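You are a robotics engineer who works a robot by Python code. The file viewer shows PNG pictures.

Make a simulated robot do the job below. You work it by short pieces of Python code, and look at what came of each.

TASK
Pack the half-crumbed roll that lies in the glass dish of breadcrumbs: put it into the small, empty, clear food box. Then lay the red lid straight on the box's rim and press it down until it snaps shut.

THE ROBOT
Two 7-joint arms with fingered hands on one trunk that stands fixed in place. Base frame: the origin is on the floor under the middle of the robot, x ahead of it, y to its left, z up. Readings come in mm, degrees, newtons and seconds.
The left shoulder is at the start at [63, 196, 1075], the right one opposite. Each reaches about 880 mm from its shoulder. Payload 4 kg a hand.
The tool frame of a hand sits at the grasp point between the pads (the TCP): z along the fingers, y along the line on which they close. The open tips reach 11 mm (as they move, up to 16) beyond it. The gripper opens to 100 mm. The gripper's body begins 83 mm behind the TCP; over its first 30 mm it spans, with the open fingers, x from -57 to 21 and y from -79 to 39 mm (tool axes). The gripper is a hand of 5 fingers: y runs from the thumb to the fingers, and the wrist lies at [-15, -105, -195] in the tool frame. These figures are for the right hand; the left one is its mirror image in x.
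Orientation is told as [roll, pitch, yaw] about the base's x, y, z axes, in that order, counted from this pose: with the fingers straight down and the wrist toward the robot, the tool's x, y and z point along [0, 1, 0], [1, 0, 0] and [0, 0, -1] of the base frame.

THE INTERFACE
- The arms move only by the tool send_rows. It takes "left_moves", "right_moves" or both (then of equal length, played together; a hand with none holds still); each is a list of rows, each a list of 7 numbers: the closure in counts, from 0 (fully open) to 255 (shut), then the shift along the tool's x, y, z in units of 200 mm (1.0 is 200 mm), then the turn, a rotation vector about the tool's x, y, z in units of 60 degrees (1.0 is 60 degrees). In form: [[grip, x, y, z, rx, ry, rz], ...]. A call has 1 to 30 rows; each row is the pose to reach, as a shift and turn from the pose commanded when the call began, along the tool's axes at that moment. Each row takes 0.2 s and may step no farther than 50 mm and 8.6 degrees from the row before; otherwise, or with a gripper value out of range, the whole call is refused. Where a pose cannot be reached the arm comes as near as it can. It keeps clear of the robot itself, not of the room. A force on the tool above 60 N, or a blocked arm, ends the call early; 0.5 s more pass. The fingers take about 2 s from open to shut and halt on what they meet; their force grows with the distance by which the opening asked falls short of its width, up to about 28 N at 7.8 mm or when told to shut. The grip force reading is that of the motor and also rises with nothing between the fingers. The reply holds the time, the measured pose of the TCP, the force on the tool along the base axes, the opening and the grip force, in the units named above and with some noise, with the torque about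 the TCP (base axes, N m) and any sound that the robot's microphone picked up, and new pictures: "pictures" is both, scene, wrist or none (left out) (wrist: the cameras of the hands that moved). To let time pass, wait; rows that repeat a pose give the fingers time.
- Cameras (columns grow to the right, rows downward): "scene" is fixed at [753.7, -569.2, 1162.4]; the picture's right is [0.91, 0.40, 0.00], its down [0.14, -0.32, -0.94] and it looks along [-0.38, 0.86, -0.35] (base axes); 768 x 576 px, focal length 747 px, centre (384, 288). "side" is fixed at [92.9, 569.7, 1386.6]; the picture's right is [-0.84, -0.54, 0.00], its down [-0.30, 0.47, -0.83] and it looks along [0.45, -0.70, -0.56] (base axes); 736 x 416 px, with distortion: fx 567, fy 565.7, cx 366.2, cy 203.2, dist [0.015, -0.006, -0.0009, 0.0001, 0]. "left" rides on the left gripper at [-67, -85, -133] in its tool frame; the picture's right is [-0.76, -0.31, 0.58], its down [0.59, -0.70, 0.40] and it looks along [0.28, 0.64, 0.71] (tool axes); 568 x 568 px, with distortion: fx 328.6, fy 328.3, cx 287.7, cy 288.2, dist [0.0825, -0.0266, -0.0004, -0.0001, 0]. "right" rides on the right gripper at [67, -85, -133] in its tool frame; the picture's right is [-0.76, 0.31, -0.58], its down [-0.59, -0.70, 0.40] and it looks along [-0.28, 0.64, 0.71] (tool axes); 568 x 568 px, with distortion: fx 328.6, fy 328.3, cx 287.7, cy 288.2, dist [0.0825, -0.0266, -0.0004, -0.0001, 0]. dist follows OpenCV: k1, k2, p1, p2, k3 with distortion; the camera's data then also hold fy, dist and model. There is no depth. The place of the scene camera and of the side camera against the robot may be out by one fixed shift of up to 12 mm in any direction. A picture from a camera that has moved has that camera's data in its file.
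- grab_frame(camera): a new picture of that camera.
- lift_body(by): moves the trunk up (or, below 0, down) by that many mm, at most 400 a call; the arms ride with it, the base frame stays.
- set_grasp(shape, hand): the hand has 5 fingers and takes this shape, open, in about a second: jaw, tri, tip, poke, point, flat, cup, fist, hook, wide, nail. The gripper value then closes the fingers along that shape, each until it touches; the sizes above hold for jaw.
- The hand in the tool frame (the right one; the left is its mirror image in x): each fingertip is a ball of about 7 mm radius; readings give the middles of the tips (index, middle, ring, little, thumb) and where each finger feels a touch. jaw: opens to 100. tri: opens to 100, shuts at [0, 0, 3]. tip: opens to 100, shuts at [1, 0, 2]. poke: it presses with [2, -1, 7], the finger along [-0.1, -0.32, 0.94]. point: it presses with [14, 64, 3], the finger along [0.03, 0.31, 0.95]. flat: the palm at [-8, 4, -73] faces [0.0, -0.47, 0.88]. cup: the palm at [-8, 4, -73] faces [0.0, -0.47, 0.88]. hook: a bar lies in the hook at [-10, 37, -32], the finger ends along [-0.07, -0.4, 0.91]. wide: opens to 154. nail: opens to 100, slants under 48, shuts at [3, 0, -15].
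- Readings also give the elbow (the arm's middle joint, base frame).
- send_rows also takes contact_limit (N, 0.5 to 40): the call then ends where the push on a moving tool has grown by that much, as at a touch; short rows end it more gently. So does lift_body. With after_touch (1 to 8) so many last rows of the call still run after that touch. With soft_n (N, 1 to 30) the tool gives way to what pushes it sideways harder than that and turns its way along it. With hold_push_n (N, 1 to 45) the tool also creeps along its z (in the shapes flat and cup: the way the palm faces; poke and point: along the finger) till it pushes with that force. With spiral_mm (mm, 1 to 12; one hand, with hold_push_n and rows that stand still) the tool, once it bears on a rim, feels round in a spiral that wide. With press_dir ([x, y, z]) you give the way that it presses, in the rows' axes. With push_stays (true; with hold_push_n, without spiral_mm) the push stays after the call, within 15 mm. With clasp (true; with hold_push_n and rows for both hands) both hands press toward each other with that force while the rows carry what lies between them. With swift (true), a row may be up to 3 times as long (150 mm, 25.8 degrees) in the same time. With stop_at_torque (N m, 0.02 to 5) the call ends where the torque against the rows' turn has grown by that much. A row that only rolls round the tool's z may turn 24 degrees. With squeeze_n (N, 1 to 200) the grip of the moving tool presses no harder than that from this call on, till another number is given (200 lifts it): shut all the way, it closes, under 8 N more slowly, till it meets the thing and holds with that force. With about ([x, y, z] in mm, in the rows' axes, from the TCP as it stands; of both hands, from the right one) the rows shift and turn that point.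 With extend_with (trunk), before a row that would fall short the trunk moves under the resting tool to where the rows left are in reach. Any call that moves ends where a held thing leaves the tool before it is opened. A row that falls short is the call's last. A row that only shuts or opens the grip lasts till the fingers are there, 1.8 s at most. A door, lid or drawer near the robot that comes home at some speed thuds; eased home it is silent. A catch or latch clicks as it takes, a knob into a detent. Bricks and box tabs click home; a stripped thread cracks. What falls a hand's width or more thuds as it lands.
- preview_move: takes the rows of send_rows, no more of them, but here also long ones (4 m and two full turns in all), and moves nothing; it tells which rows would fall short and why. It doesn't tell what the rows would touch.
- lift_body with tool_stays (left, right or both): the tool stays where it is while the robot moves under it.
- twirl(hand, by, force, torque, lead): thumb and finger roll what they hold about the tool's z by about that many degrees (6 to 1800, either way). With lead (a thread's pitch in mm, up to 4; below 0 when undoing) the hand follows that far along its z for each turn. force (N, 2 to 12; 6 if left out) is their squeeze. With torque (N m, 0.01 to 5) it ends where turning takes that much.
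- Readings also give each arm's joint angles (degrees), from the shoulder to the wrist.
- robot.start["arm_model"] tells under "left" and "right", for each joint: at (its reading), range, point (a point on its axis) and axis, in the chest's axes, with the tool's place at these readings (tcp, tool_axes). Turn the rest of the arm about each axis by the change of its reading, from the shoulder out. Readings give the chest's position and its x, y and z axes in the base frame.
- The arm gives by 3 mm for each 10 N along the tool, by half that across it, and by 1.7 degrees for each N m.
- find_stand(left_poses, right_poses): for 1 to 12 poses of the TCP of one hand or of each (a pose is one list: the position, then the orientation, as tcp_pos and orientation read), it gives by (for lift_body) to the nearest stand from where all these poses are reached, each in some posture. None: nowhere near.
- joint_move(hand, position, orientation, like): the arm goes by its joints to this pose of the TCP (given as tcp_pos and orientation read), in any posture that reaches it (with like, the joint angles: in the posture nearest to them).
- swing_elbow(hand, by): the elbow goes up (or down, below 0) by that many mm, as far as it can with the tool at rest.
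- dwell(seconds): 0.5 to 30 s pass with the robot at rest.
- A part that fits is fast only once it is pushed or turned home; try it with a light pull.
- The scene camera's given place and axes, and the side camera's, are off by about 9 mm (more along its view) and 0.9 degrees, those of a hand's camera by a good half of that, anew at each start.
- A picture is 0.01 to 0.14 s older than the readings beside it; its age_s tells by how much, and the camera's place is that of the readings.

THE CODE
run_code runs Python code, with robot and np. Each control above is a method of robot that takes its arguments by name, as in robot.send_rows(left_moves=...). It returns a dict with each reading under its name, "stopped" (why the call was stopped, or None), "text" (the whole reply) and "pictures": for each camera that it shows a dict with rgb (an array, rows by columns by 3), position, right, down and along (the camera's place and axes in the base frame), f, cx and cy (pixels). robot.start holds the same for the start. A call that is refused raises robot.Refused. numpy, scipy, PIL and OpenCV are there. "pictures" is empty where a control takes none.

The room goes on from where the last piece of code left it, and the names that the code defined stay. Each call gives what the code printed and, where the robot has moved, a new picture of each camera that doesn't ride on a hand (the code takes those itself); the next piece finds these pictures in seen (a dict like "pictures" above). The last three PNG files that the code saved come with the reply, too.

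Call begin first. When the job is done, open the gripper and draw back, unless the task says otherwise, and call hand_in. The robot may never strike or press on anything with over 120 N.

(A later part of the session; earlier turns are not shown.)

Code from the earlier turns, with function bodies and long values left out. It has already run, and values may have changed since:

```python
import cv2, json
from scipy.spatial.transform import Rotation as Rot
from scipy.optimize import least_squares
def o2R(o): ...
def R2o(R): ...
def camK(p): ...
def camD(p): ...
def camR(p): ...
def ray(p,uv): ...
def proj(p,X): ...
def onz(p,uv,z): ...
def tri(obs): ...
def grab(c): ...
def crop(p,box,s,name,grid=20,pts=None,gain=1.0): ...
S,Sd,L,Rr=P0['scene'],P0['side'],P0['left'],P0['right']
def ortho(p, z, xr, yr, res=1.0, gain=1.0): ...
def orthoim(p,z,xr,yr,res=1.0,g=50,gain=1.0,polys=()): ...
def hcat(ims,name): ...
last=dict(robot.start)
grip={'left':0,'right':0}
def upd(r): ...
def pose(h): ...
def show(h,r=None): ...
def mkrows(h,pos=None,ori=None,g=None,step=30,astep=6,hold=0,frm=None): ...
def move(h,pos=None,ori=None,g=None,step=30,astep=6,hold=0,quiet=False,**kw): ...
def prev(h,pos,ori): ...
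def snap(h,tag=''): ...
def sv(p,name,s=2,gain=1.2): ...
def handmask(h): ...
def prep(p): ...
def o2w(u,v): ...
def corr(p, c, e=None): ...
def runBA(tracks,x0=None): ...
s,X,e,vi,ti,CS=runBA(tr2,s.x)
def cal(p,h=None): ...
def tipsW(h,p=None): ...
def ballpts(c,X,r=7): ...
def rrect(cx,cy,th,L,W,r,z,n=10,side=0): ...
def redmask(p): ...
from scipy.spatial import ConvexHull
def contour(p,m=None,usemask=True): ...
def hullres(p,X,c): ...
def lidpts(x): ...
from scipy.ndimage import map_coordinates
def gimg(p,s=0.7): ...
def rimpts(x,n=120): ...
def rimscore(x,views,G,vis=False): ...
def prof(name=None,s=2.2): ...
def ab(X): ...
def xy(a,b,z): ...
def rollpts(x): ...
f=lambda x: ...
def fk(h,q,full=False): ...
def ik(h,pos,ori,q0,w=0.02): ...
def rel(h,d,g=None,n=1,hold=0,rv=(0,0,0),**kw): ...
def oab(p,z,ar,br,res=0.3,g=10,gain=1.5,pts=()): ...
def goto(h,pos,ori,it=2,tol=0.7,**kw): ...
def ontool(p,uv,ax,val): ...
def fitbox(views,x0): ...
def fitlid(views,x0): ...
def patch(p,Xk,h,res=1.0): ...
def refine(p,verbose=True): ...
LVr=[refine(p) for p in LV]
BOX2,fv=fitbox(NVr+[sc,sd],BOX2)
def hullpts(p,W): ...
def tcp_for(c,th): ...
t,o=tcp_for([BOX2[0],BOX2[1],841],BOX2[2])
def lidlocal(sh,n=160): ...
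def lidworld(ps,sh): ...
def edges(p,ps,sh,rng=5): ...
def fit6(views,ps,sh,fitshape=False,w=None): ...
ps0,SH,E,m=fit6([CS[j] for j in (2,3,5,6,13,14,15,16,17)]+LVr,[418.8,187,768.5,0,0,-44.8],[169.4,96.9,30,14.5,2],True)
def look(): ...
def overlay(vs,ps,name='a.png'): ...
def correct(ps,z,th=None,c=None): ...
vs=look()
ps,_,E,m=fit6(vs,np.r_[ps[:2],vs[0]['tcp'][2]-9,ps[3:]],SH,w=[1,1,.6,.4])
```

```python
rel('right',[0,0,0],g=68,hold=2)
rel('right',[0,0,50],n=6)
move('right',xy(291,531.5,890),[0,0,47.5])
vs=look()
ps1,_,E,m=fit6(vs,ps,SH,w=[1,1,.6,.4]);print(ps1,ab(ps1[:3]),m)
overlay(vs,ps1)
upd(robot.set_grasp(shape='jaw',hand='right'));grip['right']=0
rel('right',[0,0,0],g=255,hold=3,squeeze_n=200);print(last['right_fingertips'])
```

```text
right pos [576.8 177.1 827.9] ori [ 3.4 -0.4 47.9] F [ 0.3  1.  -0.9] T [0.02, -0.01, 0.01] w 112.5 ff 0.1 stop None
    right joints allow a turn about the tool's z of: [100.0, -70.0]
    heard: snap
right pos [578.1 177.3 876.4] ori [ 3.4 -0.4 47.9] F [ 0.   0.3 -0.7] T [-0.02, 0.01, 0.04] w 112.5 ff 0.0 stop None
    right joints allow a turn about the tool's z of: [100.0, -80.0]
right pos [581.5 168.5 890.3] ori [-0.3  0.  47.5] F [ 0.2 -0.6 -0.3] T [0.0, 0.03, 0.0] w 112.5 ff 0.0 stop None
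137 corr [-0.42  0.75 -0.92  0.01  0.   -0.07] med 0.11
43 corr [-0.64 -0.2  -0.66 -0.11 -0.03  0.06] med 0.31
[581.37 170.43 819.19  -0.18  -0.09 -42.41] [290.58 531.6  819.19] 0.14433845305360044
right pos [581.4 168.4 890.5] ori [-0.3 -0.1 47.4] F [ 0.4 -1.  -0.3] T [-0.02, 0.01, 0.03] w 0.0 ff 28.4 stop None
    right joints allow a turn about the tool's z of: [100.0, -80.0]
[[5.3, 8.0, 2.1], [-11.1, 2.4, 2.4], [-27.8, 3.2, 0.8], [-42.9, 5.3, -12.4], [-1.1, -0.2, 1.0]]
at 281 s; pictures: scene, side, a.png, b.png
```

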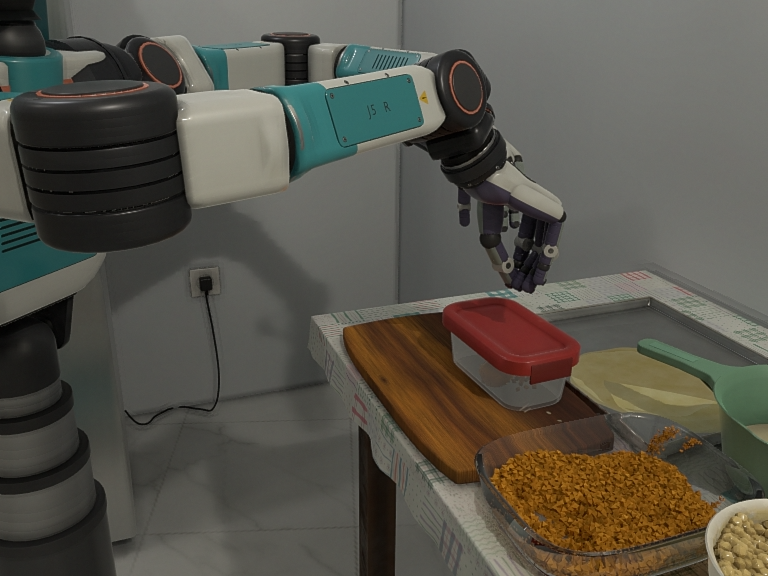

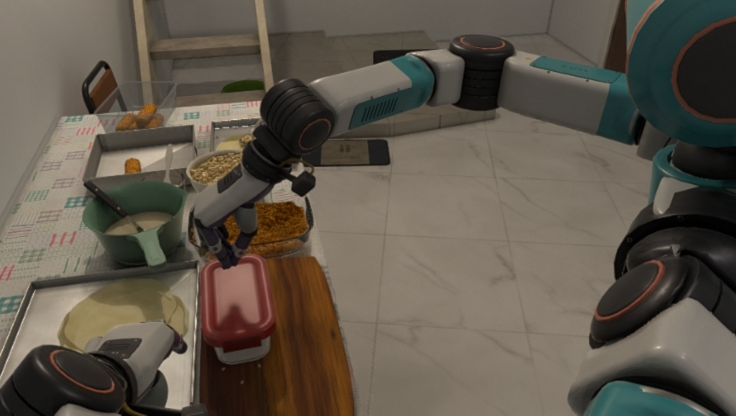

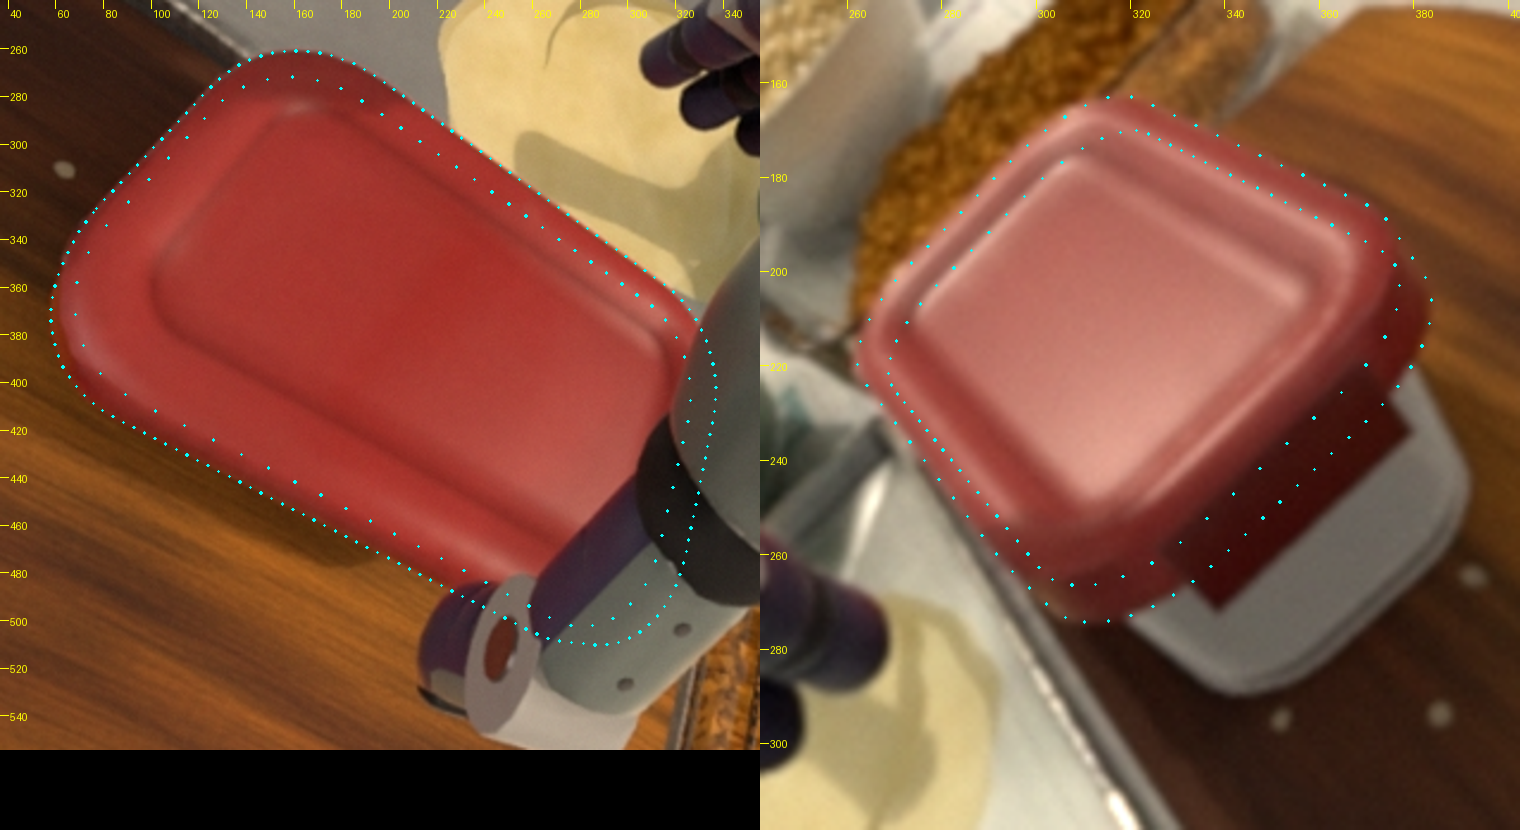

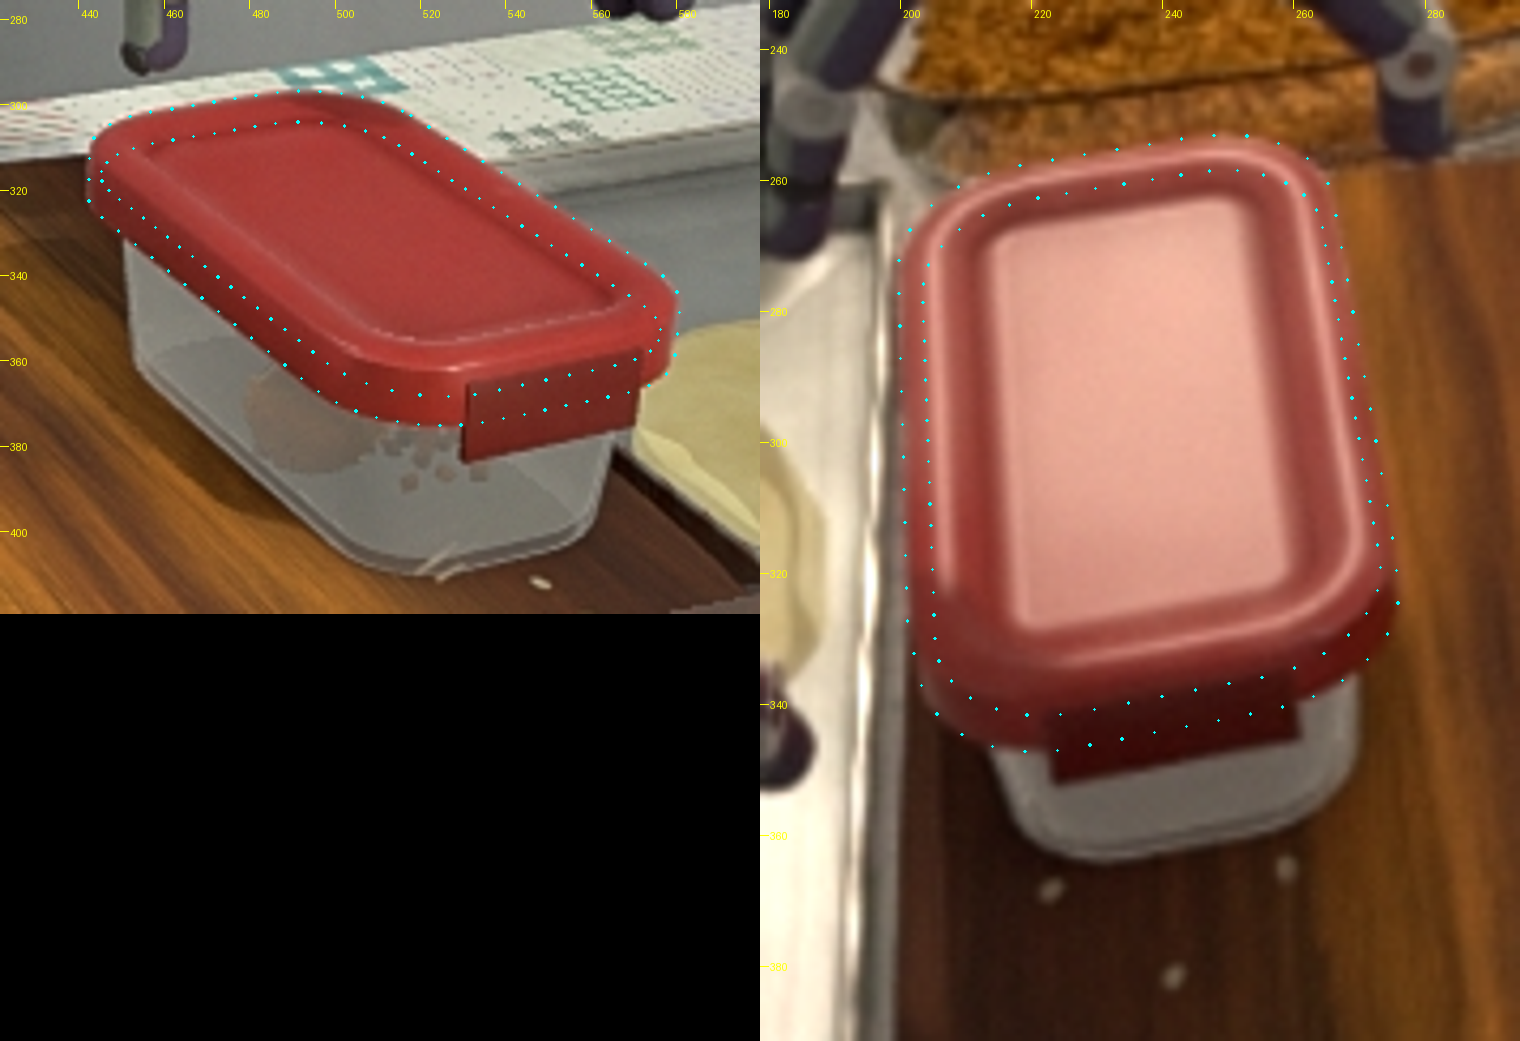

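```python
th=-42.41;Rl=Rot.from_euler('z',th,degrees=True).as_matrix()
C0=np.array([581.37,170.43,0])
def lidpt(u,v,z): return C0+Rl@[u,v,0]+[0,0,z]
goto('right',lidpt(-6,-3.5,852),[0,0,47.6])
r=rel('right',[0,0,-18],n=12,contact_limit=4)
for i in range(5):
    r=rel('right',[0,0,-1.5],n=2,hold=2)
    if r['right_force'][2]>24 or 'heard' in r['text']: break
vs=look();show('right')
ps2,_,E,m=fit6(vs,ps1,SH,w=[1,1,.6,.4]);print(ps2,ab(ps2[:3]),m)
```

```text
right pos [576.2 171.3 851.8] ori [ 0.1 -0.1 47.2] F [ 0.3 -0.2  0.6] T [-0.03, -0.01, -0.01] w 0.0 ff 27.6 stop None
  ab [286.31 528.56 851.8 ]
right pos [575.5 172.1 841. ] ori [ 0.  -0.1 47.3] F [0.  0.5 1.5] T [-0.01, 0.0, 0.0] w 0.0 ff 28.1 stop stopped in row 10 (right hand): the force on the tool changed by as much as was asked; the commanded pose now lies on the row's line, as far along as the tool got
    right joints allow a turn about the tool's z of: [100.0, -80.0]
    stopped in row 10 (right hand): the force on the tool changed by as much as was asked; the commanded pose now lies on the row's line, as far along as the tool got
right pos [575.3 172.1 840.9] ori [ 0.  -0.2 47.3] F [0.1 0.2 3.9] T [-0.01, -0.07, 0.0] w 0.0 ff 28.2 stop None
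    right joints allow a turn about the tool's z of: [100.0, -80.0]
right pos [575.3 172.2 840.7] ori [-0.2 -0.4 47.3] F [0.7 0.8 5.2] T [-0.06, -0.07, 0.0] w 0.0 ff 28.0 stop None
    right joints allow a turn about the tool's z of: [100.0, -80.0]
right pos [575.5 172.5 840.6] ori [-0.2 -0.4 47.3] F [ 0.  -0.4  8.6] T [-0.06, -0.04, 0.01] w 0.0 ff 28.0 stop None
    right joints allow a turn about the tool's z of: [100.0, -80.0]
right pos [575.4 172.4 840.5] ori [-0.2 -0.5 47.3] F [ 0.8 -0.7  9.9] T [-0.03, -0.08, 0.0] w 0.0 ff 28.3 stop None
    right joints allow a turn about the tool's z of: [100.0, -80.0]
right pos [575.4 172.5 840.5] ori [-0.2 -0.5 47.3] F [ 1.6 -0.7 11.2] T [-0.09, -0.06, 0.02] w 0.0 ff 28.4 stop None
    right joints allow a turn about the tool's z of: [100.0, -80.0]
130 corr [-1.38 -0.49 -0.31  0.08 -0.04 -0.09] med 0.12
52 corr [ 0.56 -1.35  0.02 -0.2  -0.07 -0.  ] med 0.28
right pos [575.4 172.5 840.5] ori [-0.2 -0.5 47.3] F [ 0.6 -1.2 10.3] T [-0.09, -0.09, 0.03] w 0.0 ff 28.5 stop None
[581.22 170.38 818.86  -0.03   0.15 -42.5 ] [290.5  531.46 818.86] 0.1487085482801902
at 294 s; pictures: scene, side
```

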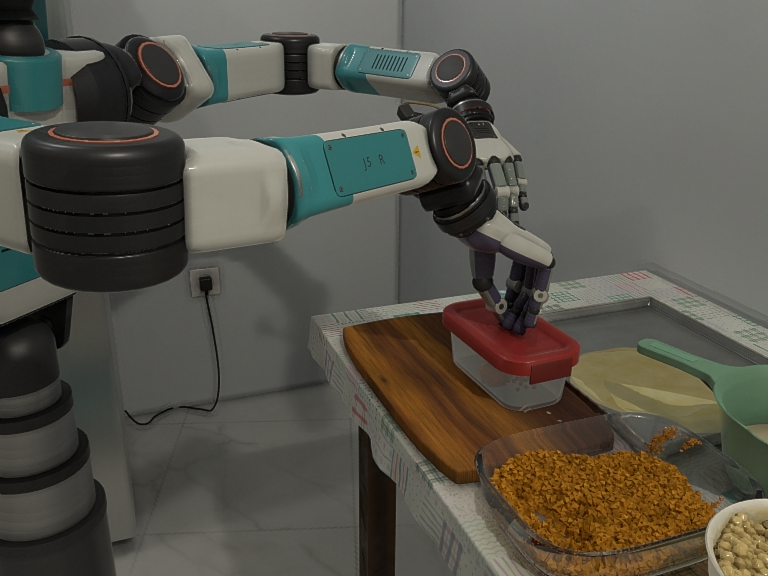

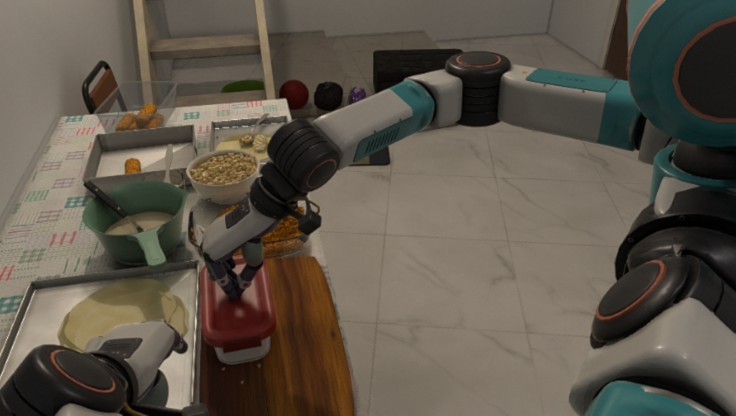

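```python
for i in range(14):
    r=rel('right',[0,0,-2],n=2,hold=2)
    if r['right_force'][2]>36 or 'heard' in r['text'] or r['stopped']: break
vs=look();show('right');print(last['right_fingertips'])
ps2,_,E,m=fit6(vs,ps1,SH,w=[1,1,.6,.4]);print(ps2,ab(ps2[:3]),m)
overlay(vs,ps2)
```

```text
right pos [574.9 170.9 840.9] ori [-0.2 -0.6 47.3] F [ 0.2 -1.8 14.7] T [-0.07, -0.06, 0.01] w 0.0 ff 27.6 stop None
    right_touch: [-, [-8.3, 0.7, 4.7], -, -, -]
    right joints allow a turn about the tool's z of: [100.0, -80.0]
right pos [575.1 171.1 840.9] ori [-0.2 -0.6 47.3] F [-1.6 -3.9 17.9] T [-0.07, -0.03, 0.05] w 0.0 ff 28.2 stop None
    right joints allow a turn about the tool's z of: [100.0, -80.0]
right pos [575.  171.2 840.7] ori [-0.3 -0.8 47.3] F [-0.8 -2.4 21. ] T [-0.07, -0.04, 0.01] w 0.0 ff 28.0 stop None
    right_touch: [-, [-9.0, 1.0, 4.4], -, -, -]
    right joints allow a turn about the tool's z of: [100.0, -80.0]
right pos [575.  171.2 840.7] ori [-0.3 -0.9 47.3] F [ 0.1 -2.7 23.6] T [-0.08, -0.03, 0.05] w 0.0 ff 27.3 stop None
    right_touch: [-, [-9.2, 0.9, 5.3], -, -, -]
    right joints allow a turn about the tool's z of: [100.0, -80.0]
right pos [575.  171.2 840.6] ori [-0.3 -1.1 47.3] F [-0.5 -3.9 28.7] T [-0.08, -0.09, 0.01] w 0.0 ff 28.2 stop None
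    right_touch: [-, [-9.5, 1.4, 5.6], -, -, [1.9, 2.3, 5.3]]
    right joints allow a turn about the tool's z of: [100.0, -80.0]
right pos [575.  171.1 840.6] ori [-0.3 -1.2 47.5] F [-1.6 -2.7 30.4] T [-0.09, -0.07, 0.04] w 0.0 ff 28.3 stop None
    right_touch: [-, [-9.0, 1.0, 6.1], -, -, [1.5, 2.2, 4.9]]
    right joints allow a turn about the tool's z of: [100.0, -80.0]
right pos [575.  171.2 840.5] ori [-0.3 -1.3 47.3] F [-1.2 -5.1 34.2] T [-0.09, -0.03, 0.07] w 0.0 ff 28.2 stop None
    right_touch: [-, [-8.8, 0.8, 4.9], -, -, [2.3, 1.7, 5.6]]
    right joints allow a turn about the tool's z of: [100.0, -80.0]
right pos [574.9 171.3 840.5] ori [-0.3 -1.4 47.3] F [-2.  -6.2 36.7] T [-0.09, -0.08, 0.11] w 0.0 ff 27.4 stop None
    right_touch: [-, [-8.4, 0.6, 5.6], -, -, [2.1, 1.6, 4.9]]
    right joints allow a turn about the tool's z of: [100.0, -80.0]
129 corr [-1.3   0.6   0.01  0.11 -0.03 -0.07] med 0.14
48 corr [ 1.12  1.06  0.21 -0.08 -0.02  0.1 ] med 0.3
right pos [574.9 171.3 840.5] ori [-0.3 -1.4 47.3] F [-0.8 -5.5 36.8] T [-0.11, -0.06, 0.06] w 0.0 ff 28.0 stop None
[[7.0, 7.4, 2.4], [-8.9, 0.2, 1.8], [-27.8, 3.2, 0.8], [-42.9, 5.3, -12.4], [1.6, 2.7, 0.4]]
[581.38 170.84 818.63  -0.05   0.16 -42.54] [290.3  531.9  818.63] 0.16745483666766603
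at 302 s; pictures: scene, side, a.png, b.png
```

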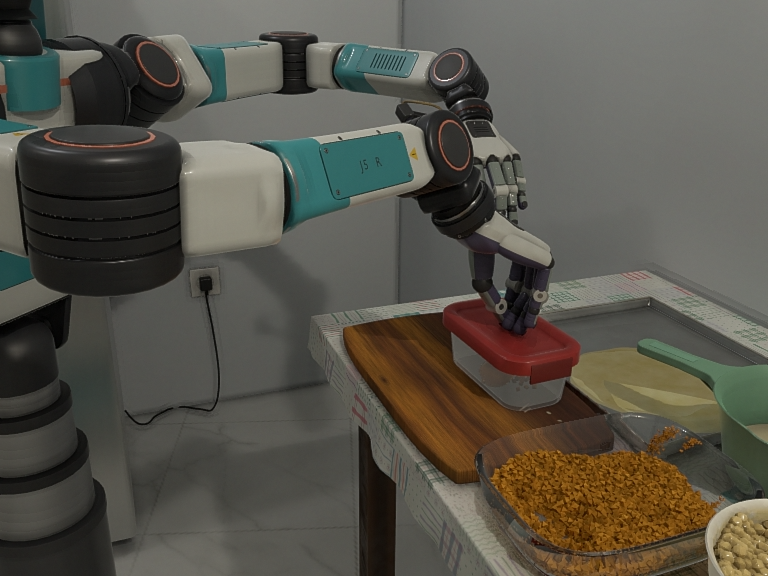

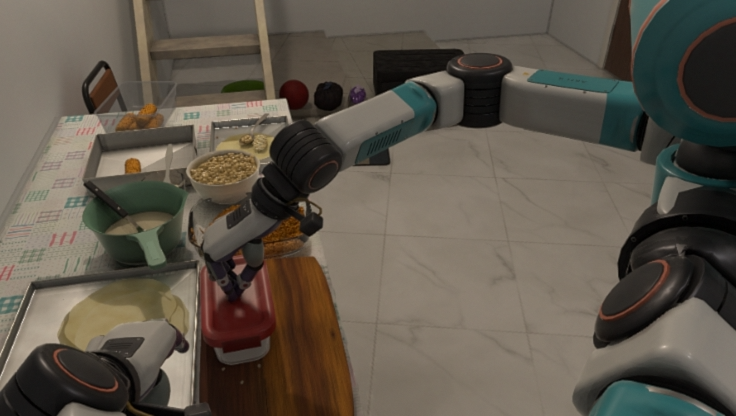

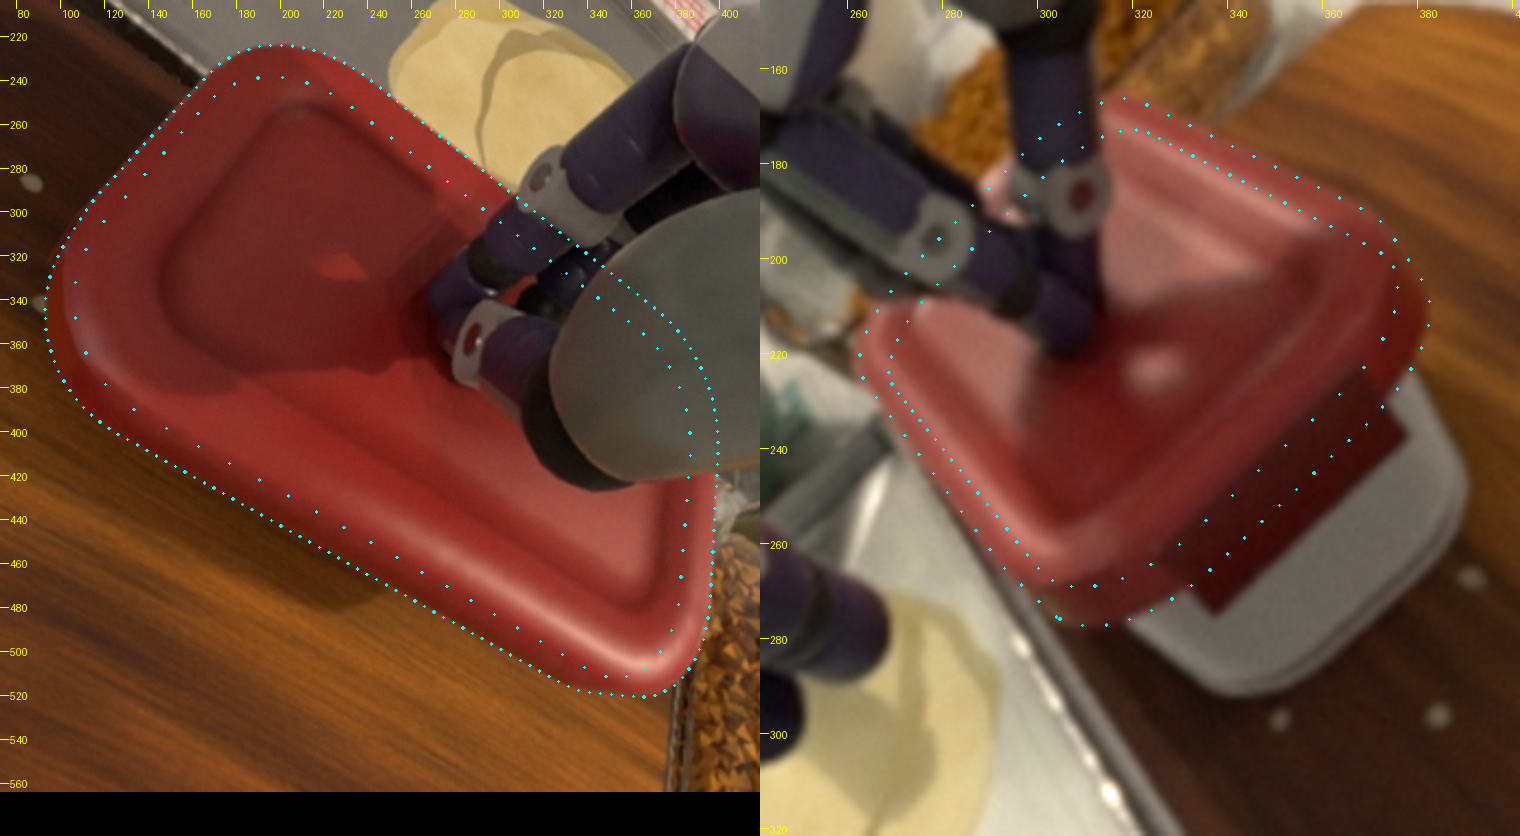

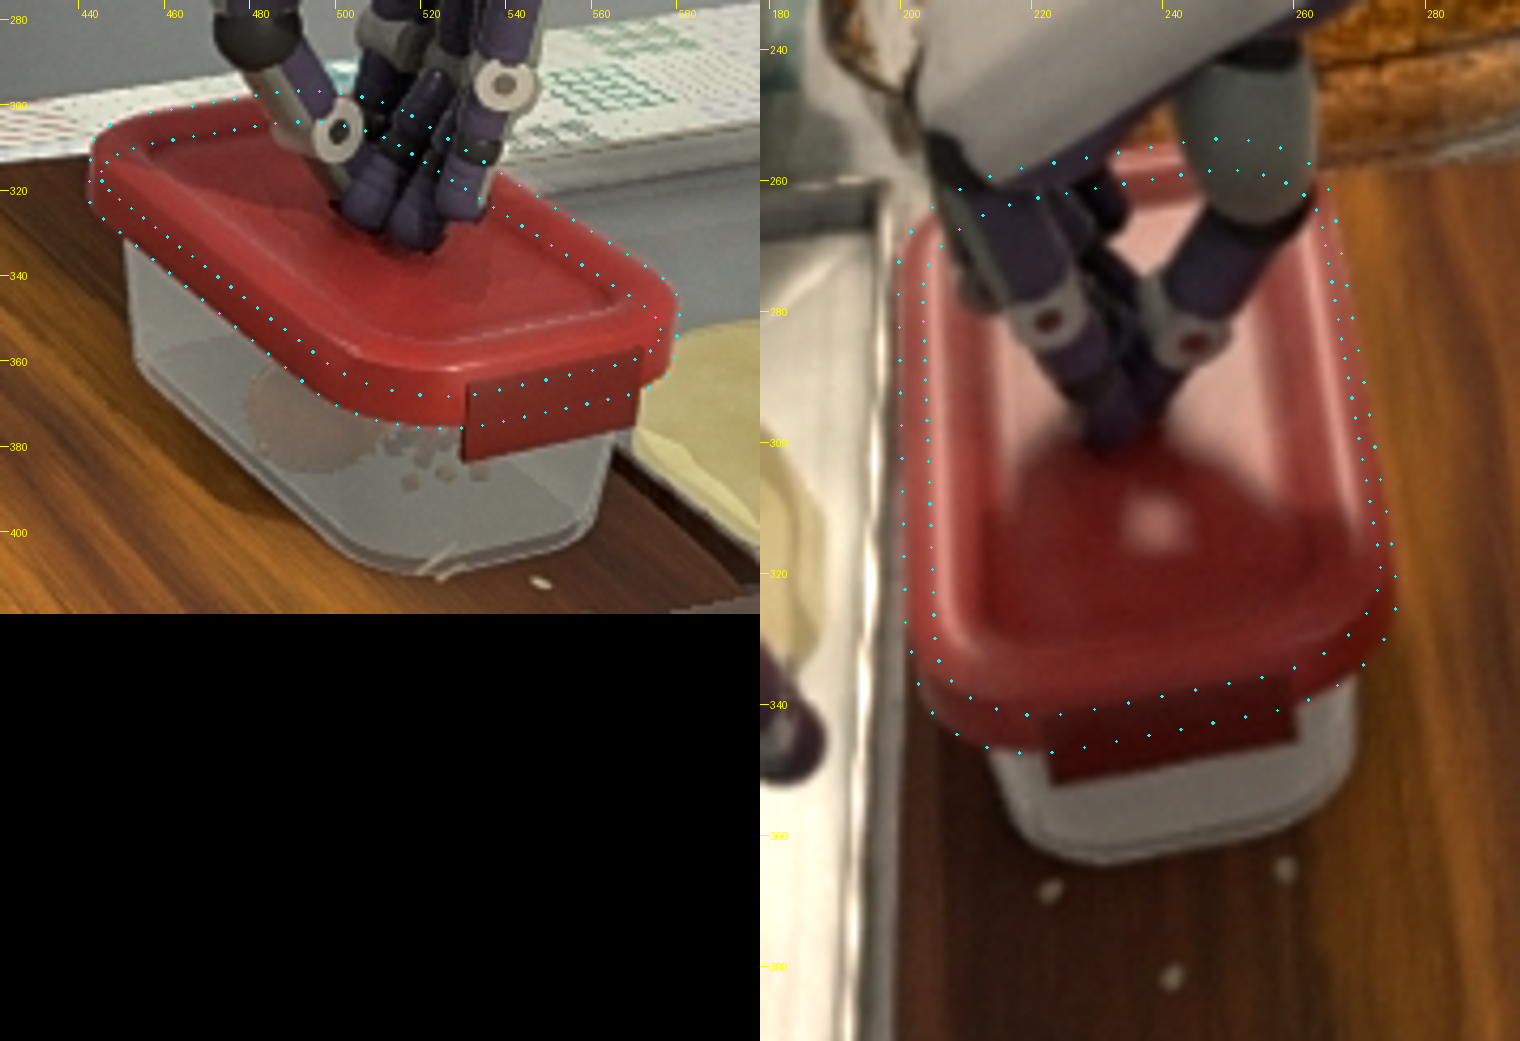

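```python
rel('right',[0,0,38],n=12)
for u in (-52,52):
    goto('right',lidpt(u-6,-1.5,850),[0,0,47.6],it=1)
    r=rel('right',[0,0,-16],n=10,contact_limit=4)
    for i in range(10):
        r=rel('right',[0,0,-3],n=2,hold=2)
        if r['right_force'][2]>27 or r['stopped']: break
    rel('right',[0,0,34],n=10)
move('right',xy(291,531.5,890),[0,0,47.5])
upd(robot.set_grasp(shape='wide',hand='right'));grip['right']=0
rel('right',[0,0,0],g=68,hold=2)
vs=look()
ps3,_,E,m=fit6(vs,ps1,SH,w=[1,1,.6,.4]);print(ps3,ab(ps3[:3]),m)
```

```text
right pos [574.8 173.4 855.3] ori [ 0.1 -0.2 47.3] F [ 0.2  0.9 -0.2] T [0.0, 0.01, 0.03] w 0.0 ff 27.9 stop None
    right joints allow a turn about the tool's z of: [100.0, -80.0]
right pos [537.3 208.7 849.9] ori [ 0.  -0.2 47.2] F [0.  0.6 0.3] T [0.03, 0.03, -0.01] w 0.0 ff 27.6 stop None
  ab [232.36 527.5  849.9 ]
right pos [538.  208.3 841.3] ori [ 0.  -0.2 47.2] F [-0.3 -0.2  1.5] T [-0.02, -0.02, -0.01] w 0.0 ff 27.6 stop stopped in row 9 (right hand): the force on the tool changed by as much as was asked; the commanded pose now lies on the row's line, as far along as the tool got
    right joints allow a turn about the tool's z of: [90.0, -90.0]
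    stopped in row 9 (right hand): the force on the tool changed by as much as was asked; the commanded pose now lies on the row's line, as far along as the tool got
right pos [537.8 208.3 841.1] ori [-0.1 -0.3 47.2] F [ 0.9 -0.3  5.2] T [-0.03, -0.08, 0.03] w 0.0 ff 28.1 stop None
    right joints allow a turn about the tool's z of: [90.0, -90.0]
right pos [538.5 208.7 840.1] ori [ 0.  -0.2 47.4] F [ 1.   1.2 10.2] T [-0.05, -0.09, -0.01] w 0.0 ff 28.0 stop None
    right_touch: [-, [-9.2, 1.0, 4.8], -, -, -]
    right joints allow a turn about the tool's z of: [90.0, -90.0]
right pos [538.6 208.8 840. ] ori [-0.2 -0.4 47.4] F [ 0.   0.2 15. ] T [-0.04, -0.1, 0.05] w 0.0 ff 28.2 stop None
    right_touch: [-, [-8.8, 0.1, 4.9], -, -, -]
    right joints allow a turn about the tool's z of: [90.0, -90.0]
right pos [538.6 208.9 839.8] ori [ 0.  -0.5 47.5] F [-0.4 -1.5 20.6] T [-0.08, -0.09, 0.04] w 0.0 ff 27.9 stop None
    right_touch: [-, [-8.8, -0.4, 6.8], -, -, -]
    right joints allow a turn about the tool's z of: [90.0, -90.0]
right pos [538.6 209.1 839.8] ori [ 0.  -0.8 47.4] F [-0.5 -1.  23.7] T [-0.06, -0.12, 0.04] w 0.0 ff 28.0 stop None
    right_touch: [-, [-9.3, 0.5, 6.7], -, -, -]
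    right joints allow a turn about the tool's z of: [90.0, -90.0]
right pos [536.8 208.7 840.8] ori [-0.1 -0.9 47.5] F [-0.5 -2.8 29.5] T [-0.11, -0.08, 0.03] w 0.0 ff 28.2 stop None
    right_touch: [-, [-8.9, -0.5, 6.1], -, -, [2.1, 2.4, 4.0]]
    right joints allow a turn about the tool's z of: [90.0, -90.0]
right pos [537.4 208.2 856.5] ori [ 0.1  0.1 47.3] F [-0.1  0.2 -0.1] T [0.02, 0.0, 0.01] w 0.0 ff 28.1 stop None
    right joints allow a turn about the tool's z of: [90.0, -90.0]
right pos [614.4 138.3 848.9] ori [-0.1 -0.2 47.3] F [-0.3 -0.8 -0.9] T [-0.01, 0.02, 0.0] w 0.0 ff 27.5 stop None
  ab [336.65 532.24 848.9 ]
right pos [615.5 138.7 843.6] ori [-0.1 -0.4 47.3] F [-0.7  0.3  0.9] T [-0.01, -0.02, 0.01] w 0.0 ff 28.1 stop stopped in row 8 (right hand): the force on the tool changed by as much as was asked; the commanded pose now lies on the row's line, as far along as the tool got
    right_touch: [-, -, [-27.1, 5.3, 8.2], -, -]
    right joints allow a turn about the tool's z of: [110.0, -70.0]
    stopped in row 8 (right hand): the force on the tool changed by as much as was asked; the commanded pose now lies on the row's line, as far along as the tool got
right pos [615.7 138.8 843.2] ori [-0.3 -0.4 47.4] F [1.3 1.3 4.2] T [-0.07, -0.1, -0.01] w 0.0 ff 28.4 stop None
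    right_touch: [-, -, [-25.8, 4.1, 7.9], -, -]
    right joints allow a turn about the tool's z of: [110.0, -70.0]
right pos [615.5 140.3 841.2] ori [-0.5 -0.6 47.4] F [1.4 0.6 8. ] T [-0.15, -0.16, 0.0] w 0.0 ff 28.0 stop None
    right_touch: [-, -, [-25.5, 3.8, 6.8], -, -]
    right joints allow a turn about the tool's z of: [110.0, -70.0]
right pos [616.  140.8 840.7] ori [-0.7 -0.7 47.4] F [ 2.3  0.2 12.6] T [-0.19, -0.23, 0.03] w 0.0 ff 27.8 stop None
    right_touch: [-, -, [-25.8, 1.7, 6.3], -, -]
    right joints allow a turn about the tool's z of: [110.0, -70.0]
right pos [616.2 140.3 842. ] ori [-0.8 -0.8 47.5] F [ 2.5  0.1 16.9] T [-0.22, -0.33, 0.04] w 0.0 ff 28.1 stop None
    right_touch: [-, -, [-26.2, 2.1, 6.9], -, -]
    right joints allow a turn about the tool's z of: [110.0, -70.0]
right pos [616.3 140.4 841.7] ori [-0.7 -1.2 47.5] F [ 1.  -0.6 20.5] T [-0.25, -0.34, 0.09] w 0.0 ff 28.2 stop None
    right_touch: [-, -, [-26.7, 2.0, 7.8], -, -]
    right joints allow a turn about the tool's z of: [110.0, -70.0]
right pos [616.4 140.5 841.7] ori [-0.8 -1.3 47.5] F [ 0.6 -1.5 24.9] T [-0.26, -0.35, 0.08] w 0.0 ff 27.8 stop None
    right_touch: [-, -, [-25.8, 2.1, 7.0], -, -]
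    right joints allow a turn about the tool's z of: [110.0, -70.0]
right pos [616.2 140.5 841.6] ori [-1.1 -1.4 47.6] F [ 2.2 -0.1 30. ] T [-0.25, -0.34, 0.11] w 0.0 ff 27.8 stop None
    right_touch: [-, -, [-26.5, 2.2, 7.4], -, -]
    right joints allow a turn about the tool's z of: [110.0, -70.0]
right pos [615.2 141.  855.2] ori [ 0.  -0.3 47.4] F [-0.4  0.9 -1. ] T [-0.01, 0.0, -0.01] w 0.0 ff 27.9 stop None
    right joints allow a turn about the tool's z of: [110.0, -70.0]
right pos [581.  167.2 890.2] ori [-0.1 -0.1 47.4] F [ 0.2 -0.2  0.4] T [0.01, 0.01, 0.02] w 0.0 ff 27.9 stop None
right pos [581.1 167.6 889.9] ori [-0.1 -0.2 47.4] F [ 0.4 -0.3  0.4] T [-0.01, 0.01, 0.0] w 112.1 ff 0.1 stop None
    right joints allow a turn about the tool's z of: [100.0, -80.0]
143 corr [-0.44 -0.54  0.32 -0.    0.04  0.02] med 0.14
42 corr [-0.04  0.01  0.2  -0.1  -0.06 -0.02] med 0.32
[581.2  170.37 819.19  -0.08  -0.01 -42.72] [290.5  531.45 819.19] 0.1580129669045789
at 335 s; pictures: scene, side
```

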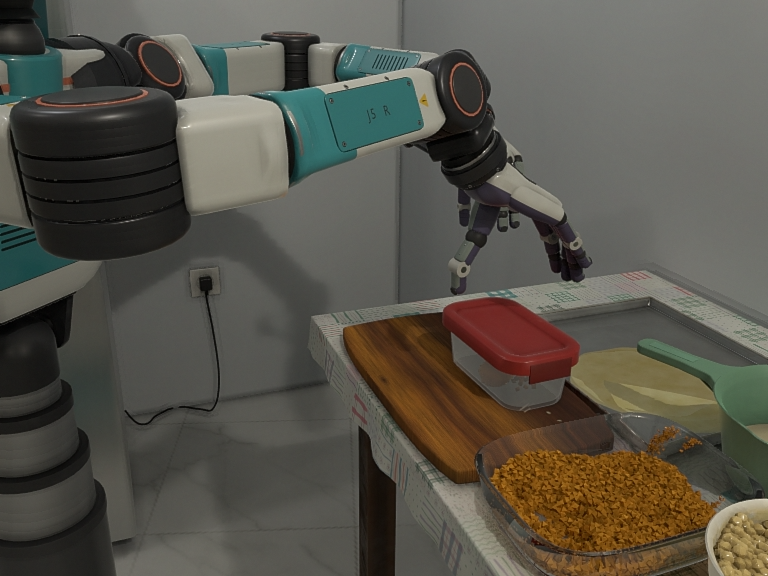

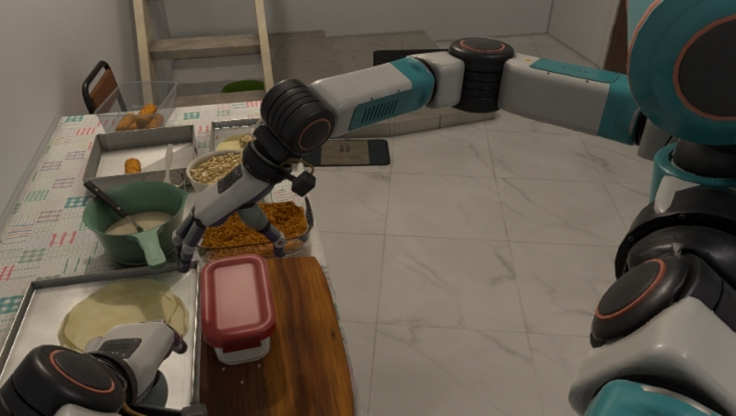

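```python
goto('right',lidpt(-4,1,848),[0,0,47.5],it=1)
rel('right',[0,0,-19.5],n=8,contact_limit=3)
rel('right',[0,0,0],g=88,hold=1,squeeze_n=10)
rel('right',[0,0,0],g=110,hold=3,squeeze_n=10)
A0=[grab('scene'),grab('left')]
r=rel('right',[0,0,6],n=6,hold=2,contact_limit=6)
A1=[grab('scene'),grab('left')]
hcat([crop(a[0],(430,280,600,425),4.5,'a.png',gain=1.5,pts=proj(cal(dict(a[0],hand='scene')),rrect(*BOX2[:3],141,67,20,768,side=50))) for a in (A0,A1)],'a.png')
hcat([crop(a[1],(250,150,410,310),4.5,'b.png',gain=1.6) for a in (A0,A1)],'b.png')
```

```text
right pos [578.3 174.6 847.5] ori [-0.1 -0.2 47.3] F [0.1 0.  0.2] T [-0.01, 0.01, 0.0] w 112.4 ff 0.0 stop None
  ab [285.46 532.38 847.5 ]
right pos [580.3 173.6 828. ] ori [-0.1 -0.2 47.3] F [ 0.  -0.1  0.1] T [0.03, 0.0, -0.01] w 112.4 ff 0.1 stop None
    right joints allow a turn about the tool's z of: [100.0, -80.0]
right pos [580.3 173.7 828.5] ori [ 0.  -0.2 47.4] F [0.6 0.4 0.9] T [-0.05, 0.1, 0.0] w 98.8 ff 2.3 stop None
    right_touch: [[7.1, 47.7, -6.0], [-11.0, 48.1, 2.5], [-27.7, 48.6, -6.2], -, [-0.1, -51.0, 0.5]]
    right joints allow a turn about the tool's z of: [100.0, -80.0]
right pos [578.8 174.  829.4] ori [-0.1 -0.3 47.5] F [ 0.1 -0.4  1.6] T [0.03, -0.05, 0.0] w 97.2 ff 10.4 stop None
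    right_touch: [[6.7, 48.3, -5.3], [-11.2, 47.2, 3.2], [-27.8, 47.0, -5.4], -, [0.3, -49.7, 2.5]]
    right joints allow a turn about the tool's z of: [100.0, -80.0]
right pos [579.4 174.5 833.3] ori [-0.1 -0.2 47.5] F [ 0.3  1.5 -1.3] T [-0.02, 0.0, -0.02] w 97.1 ff 9.9 stop None
    right_touch: [[7.1, 46.9, -4.8], [-11.0, 46.4, 2.4], [-28.3, 46.8, -4.7], -, [-0.1, -49.5, 2.4]]
    right joints allow a turn about the tool's z of: [100.0, -80.0]
at 344 s; pictures: scene, side, a.png, b.png
```

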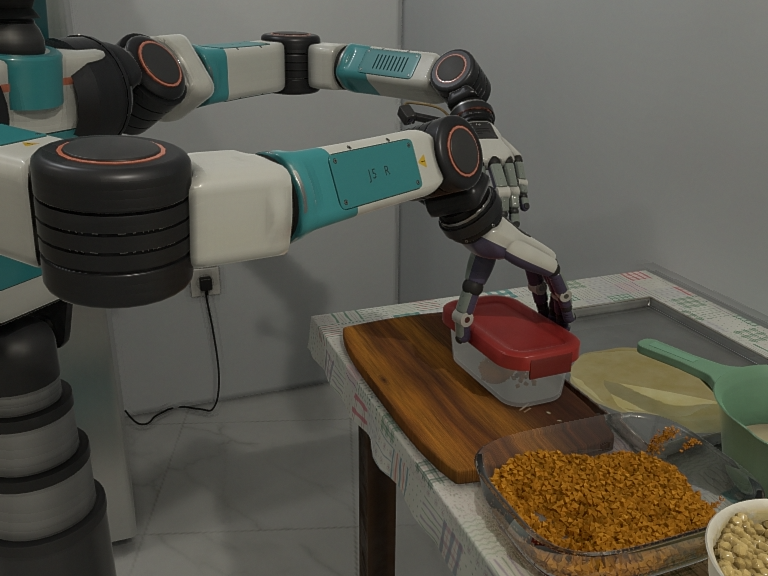

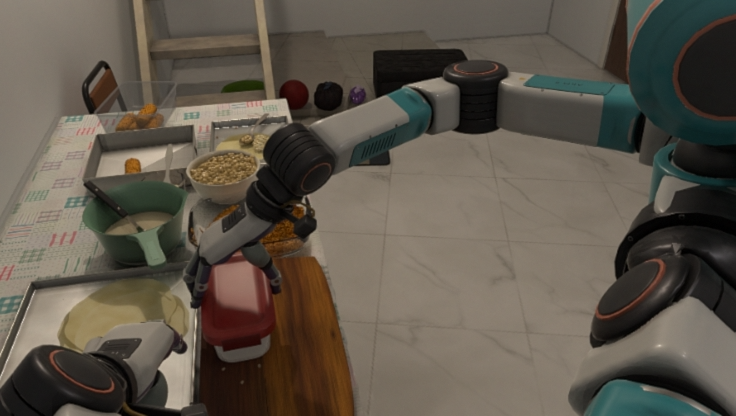

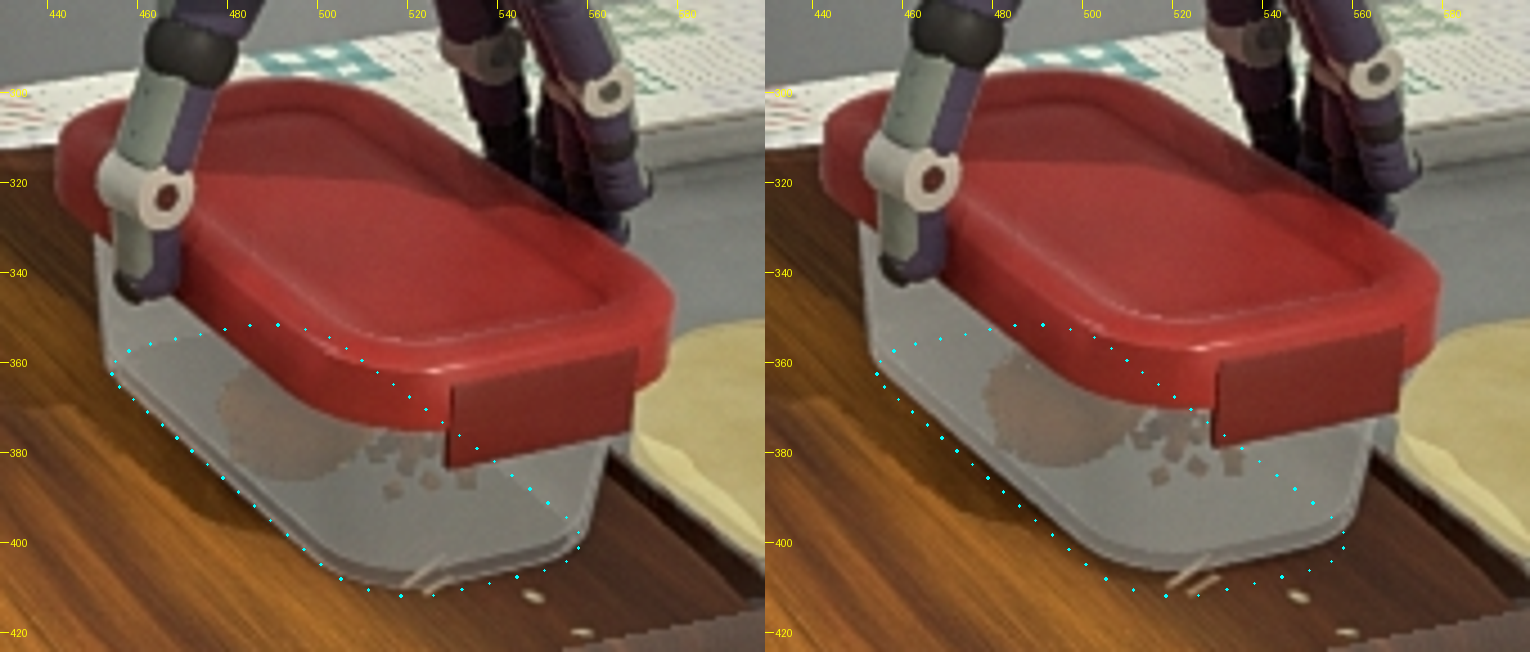

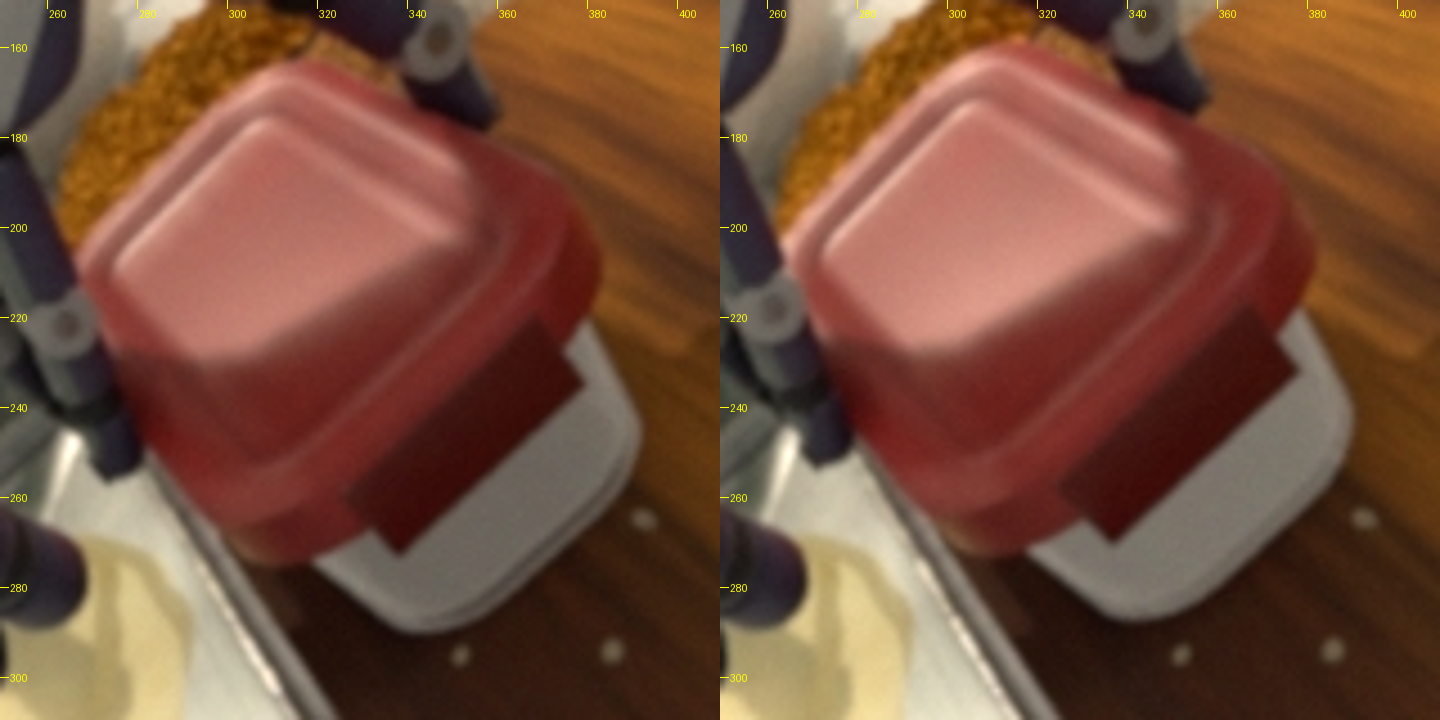

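```python
r=rel('right',[0,0,-8],n=12,contact_limit=2.5)
rel('right',[0,0,0],g=68,hold=2)
rel('right',[0,0,60],n=8)
move('right',xy(300,525,930),[0,0,47.5])
vs=look()
ps4,_,E,m=fit6(vs,ps1,SH,w=[1,1,.6,.4]);print(ps4,ab(ps4[:3]),m)
move('left',[500,480,1020],[0,0,-10])
move('right',[470,-120,1050],[0,0,20])
upd(robot.set_grasp(shape='jaw',hand='right'));grip['right']=0
r=upd(robot.dwell(seconds=3));print([l for l in r['text'].split('\n') if 'heard' in l]);show('right');show('left')
sf=grab('scene');pf=grab('right')
hcat([crop(S,(320,270,768,576),1.9,'a.png',gain=1.4,grid=0),crop(sf,(320,270,768,576),1.9,'a.png',gain=1.4,grid=0)],'a.png')
crop(sf,(430,280,600,425),6,'b.png',gain=1.5)
sv(pf,'c.png',gain=1.3)
```

```text
right pos [578.7 174.8 828.3] ori [-0.2 -0.2 47.2] F [0.7 0.5 0. ] T [0.04, -0.04, -0.02] w 98.6 ff 9.6 stop stopped in row 11 (right hand): the force on the tool changed by as much as was asked; the commanded pose now lies on the row's line, as far along as the tool got
    right_touch: [[5.3, 46.6, -4.2], [-10.4, 47.1, 4.0], [-28.0, 47.2, -3.9], -, [-0.8, -49.9, 1.1]]
    right joints allow a turn about the tool's z of: [100.0, -80.0]
    stopped in row 11 (right hand): the force on the tool changed by as much as was asked; the commanded pose now lies on the row's line, as far along as the tool got
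right pos [578.8 174.9 828.5] ori [-0.1 -0.3 47.5] F [-1.  -0.3 -0.7] T [0.0, 0.01, 0.03] w 112.9 ff 0.0 stop None
    right joints allow a turn about the tool's z of: [100.0, -80.0]
right pos [577.3 173.7 888.9] ori [-0.1 -0.1 47.3] F [-0.3 -0.6  0.2] T [0.01, -0.01, 0.01] w 112.9 ff 0.0 stop None
    right joints allow a turn about the tool's z of: [100.0, -80.0]
right pos [584.  161.8 930.7] ori [ 0.  -0.1 47.5] F [-0.9  0.3  0.4] T [0.01, 0.01, -0.02] w 112.9 ff 0.0 stop None
132 corr [-0.37  0.33  0.64 -0.01  0.13 -0.01] med 0.11
38 corr [ 0.1  -0.   -0.12 -0.14 -0.1  -0.  ] med 0.31
[580.95 169.81 819.08  -0.03   0.03 -42.89] [290.72 530.86 819.08] 0.14133077963253982
left pos [ 499.9  480.6 1022.4] ori [-0.1  0.2 -9.6] F [-0.3 -0.1  0.6] T [-0.01, -0.03, 0.0] w 98.0 ff 0.1 stop None
right pos [ 468.4 -120.6 1051.8] ori [ 0.2 -0.1 19.9] F [ 1.2 -0.5 -0.3] T [-0.03, 0.0, -0.01] w 112.9 ff 0.1 stop None
[]
right pos [ 468.5 -120.5 1052.3] ori [ 0.2 -0.1 19.9] F [ 0.   0.6 -0.3] T [-0.03, 0.01, 0.01] w 100.2 ff 0.1 stop None
left pos [ 499.6  480.8 1022.1] ori [ 0.   0.3 -9.8] F [-0.1 -0.9  0.3] T [-0.02, -0.03, -0.02] w 98.0 ff 0.1 stop None
at 361 s; pictures: scene, side, a.png, b.png, c.png
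```

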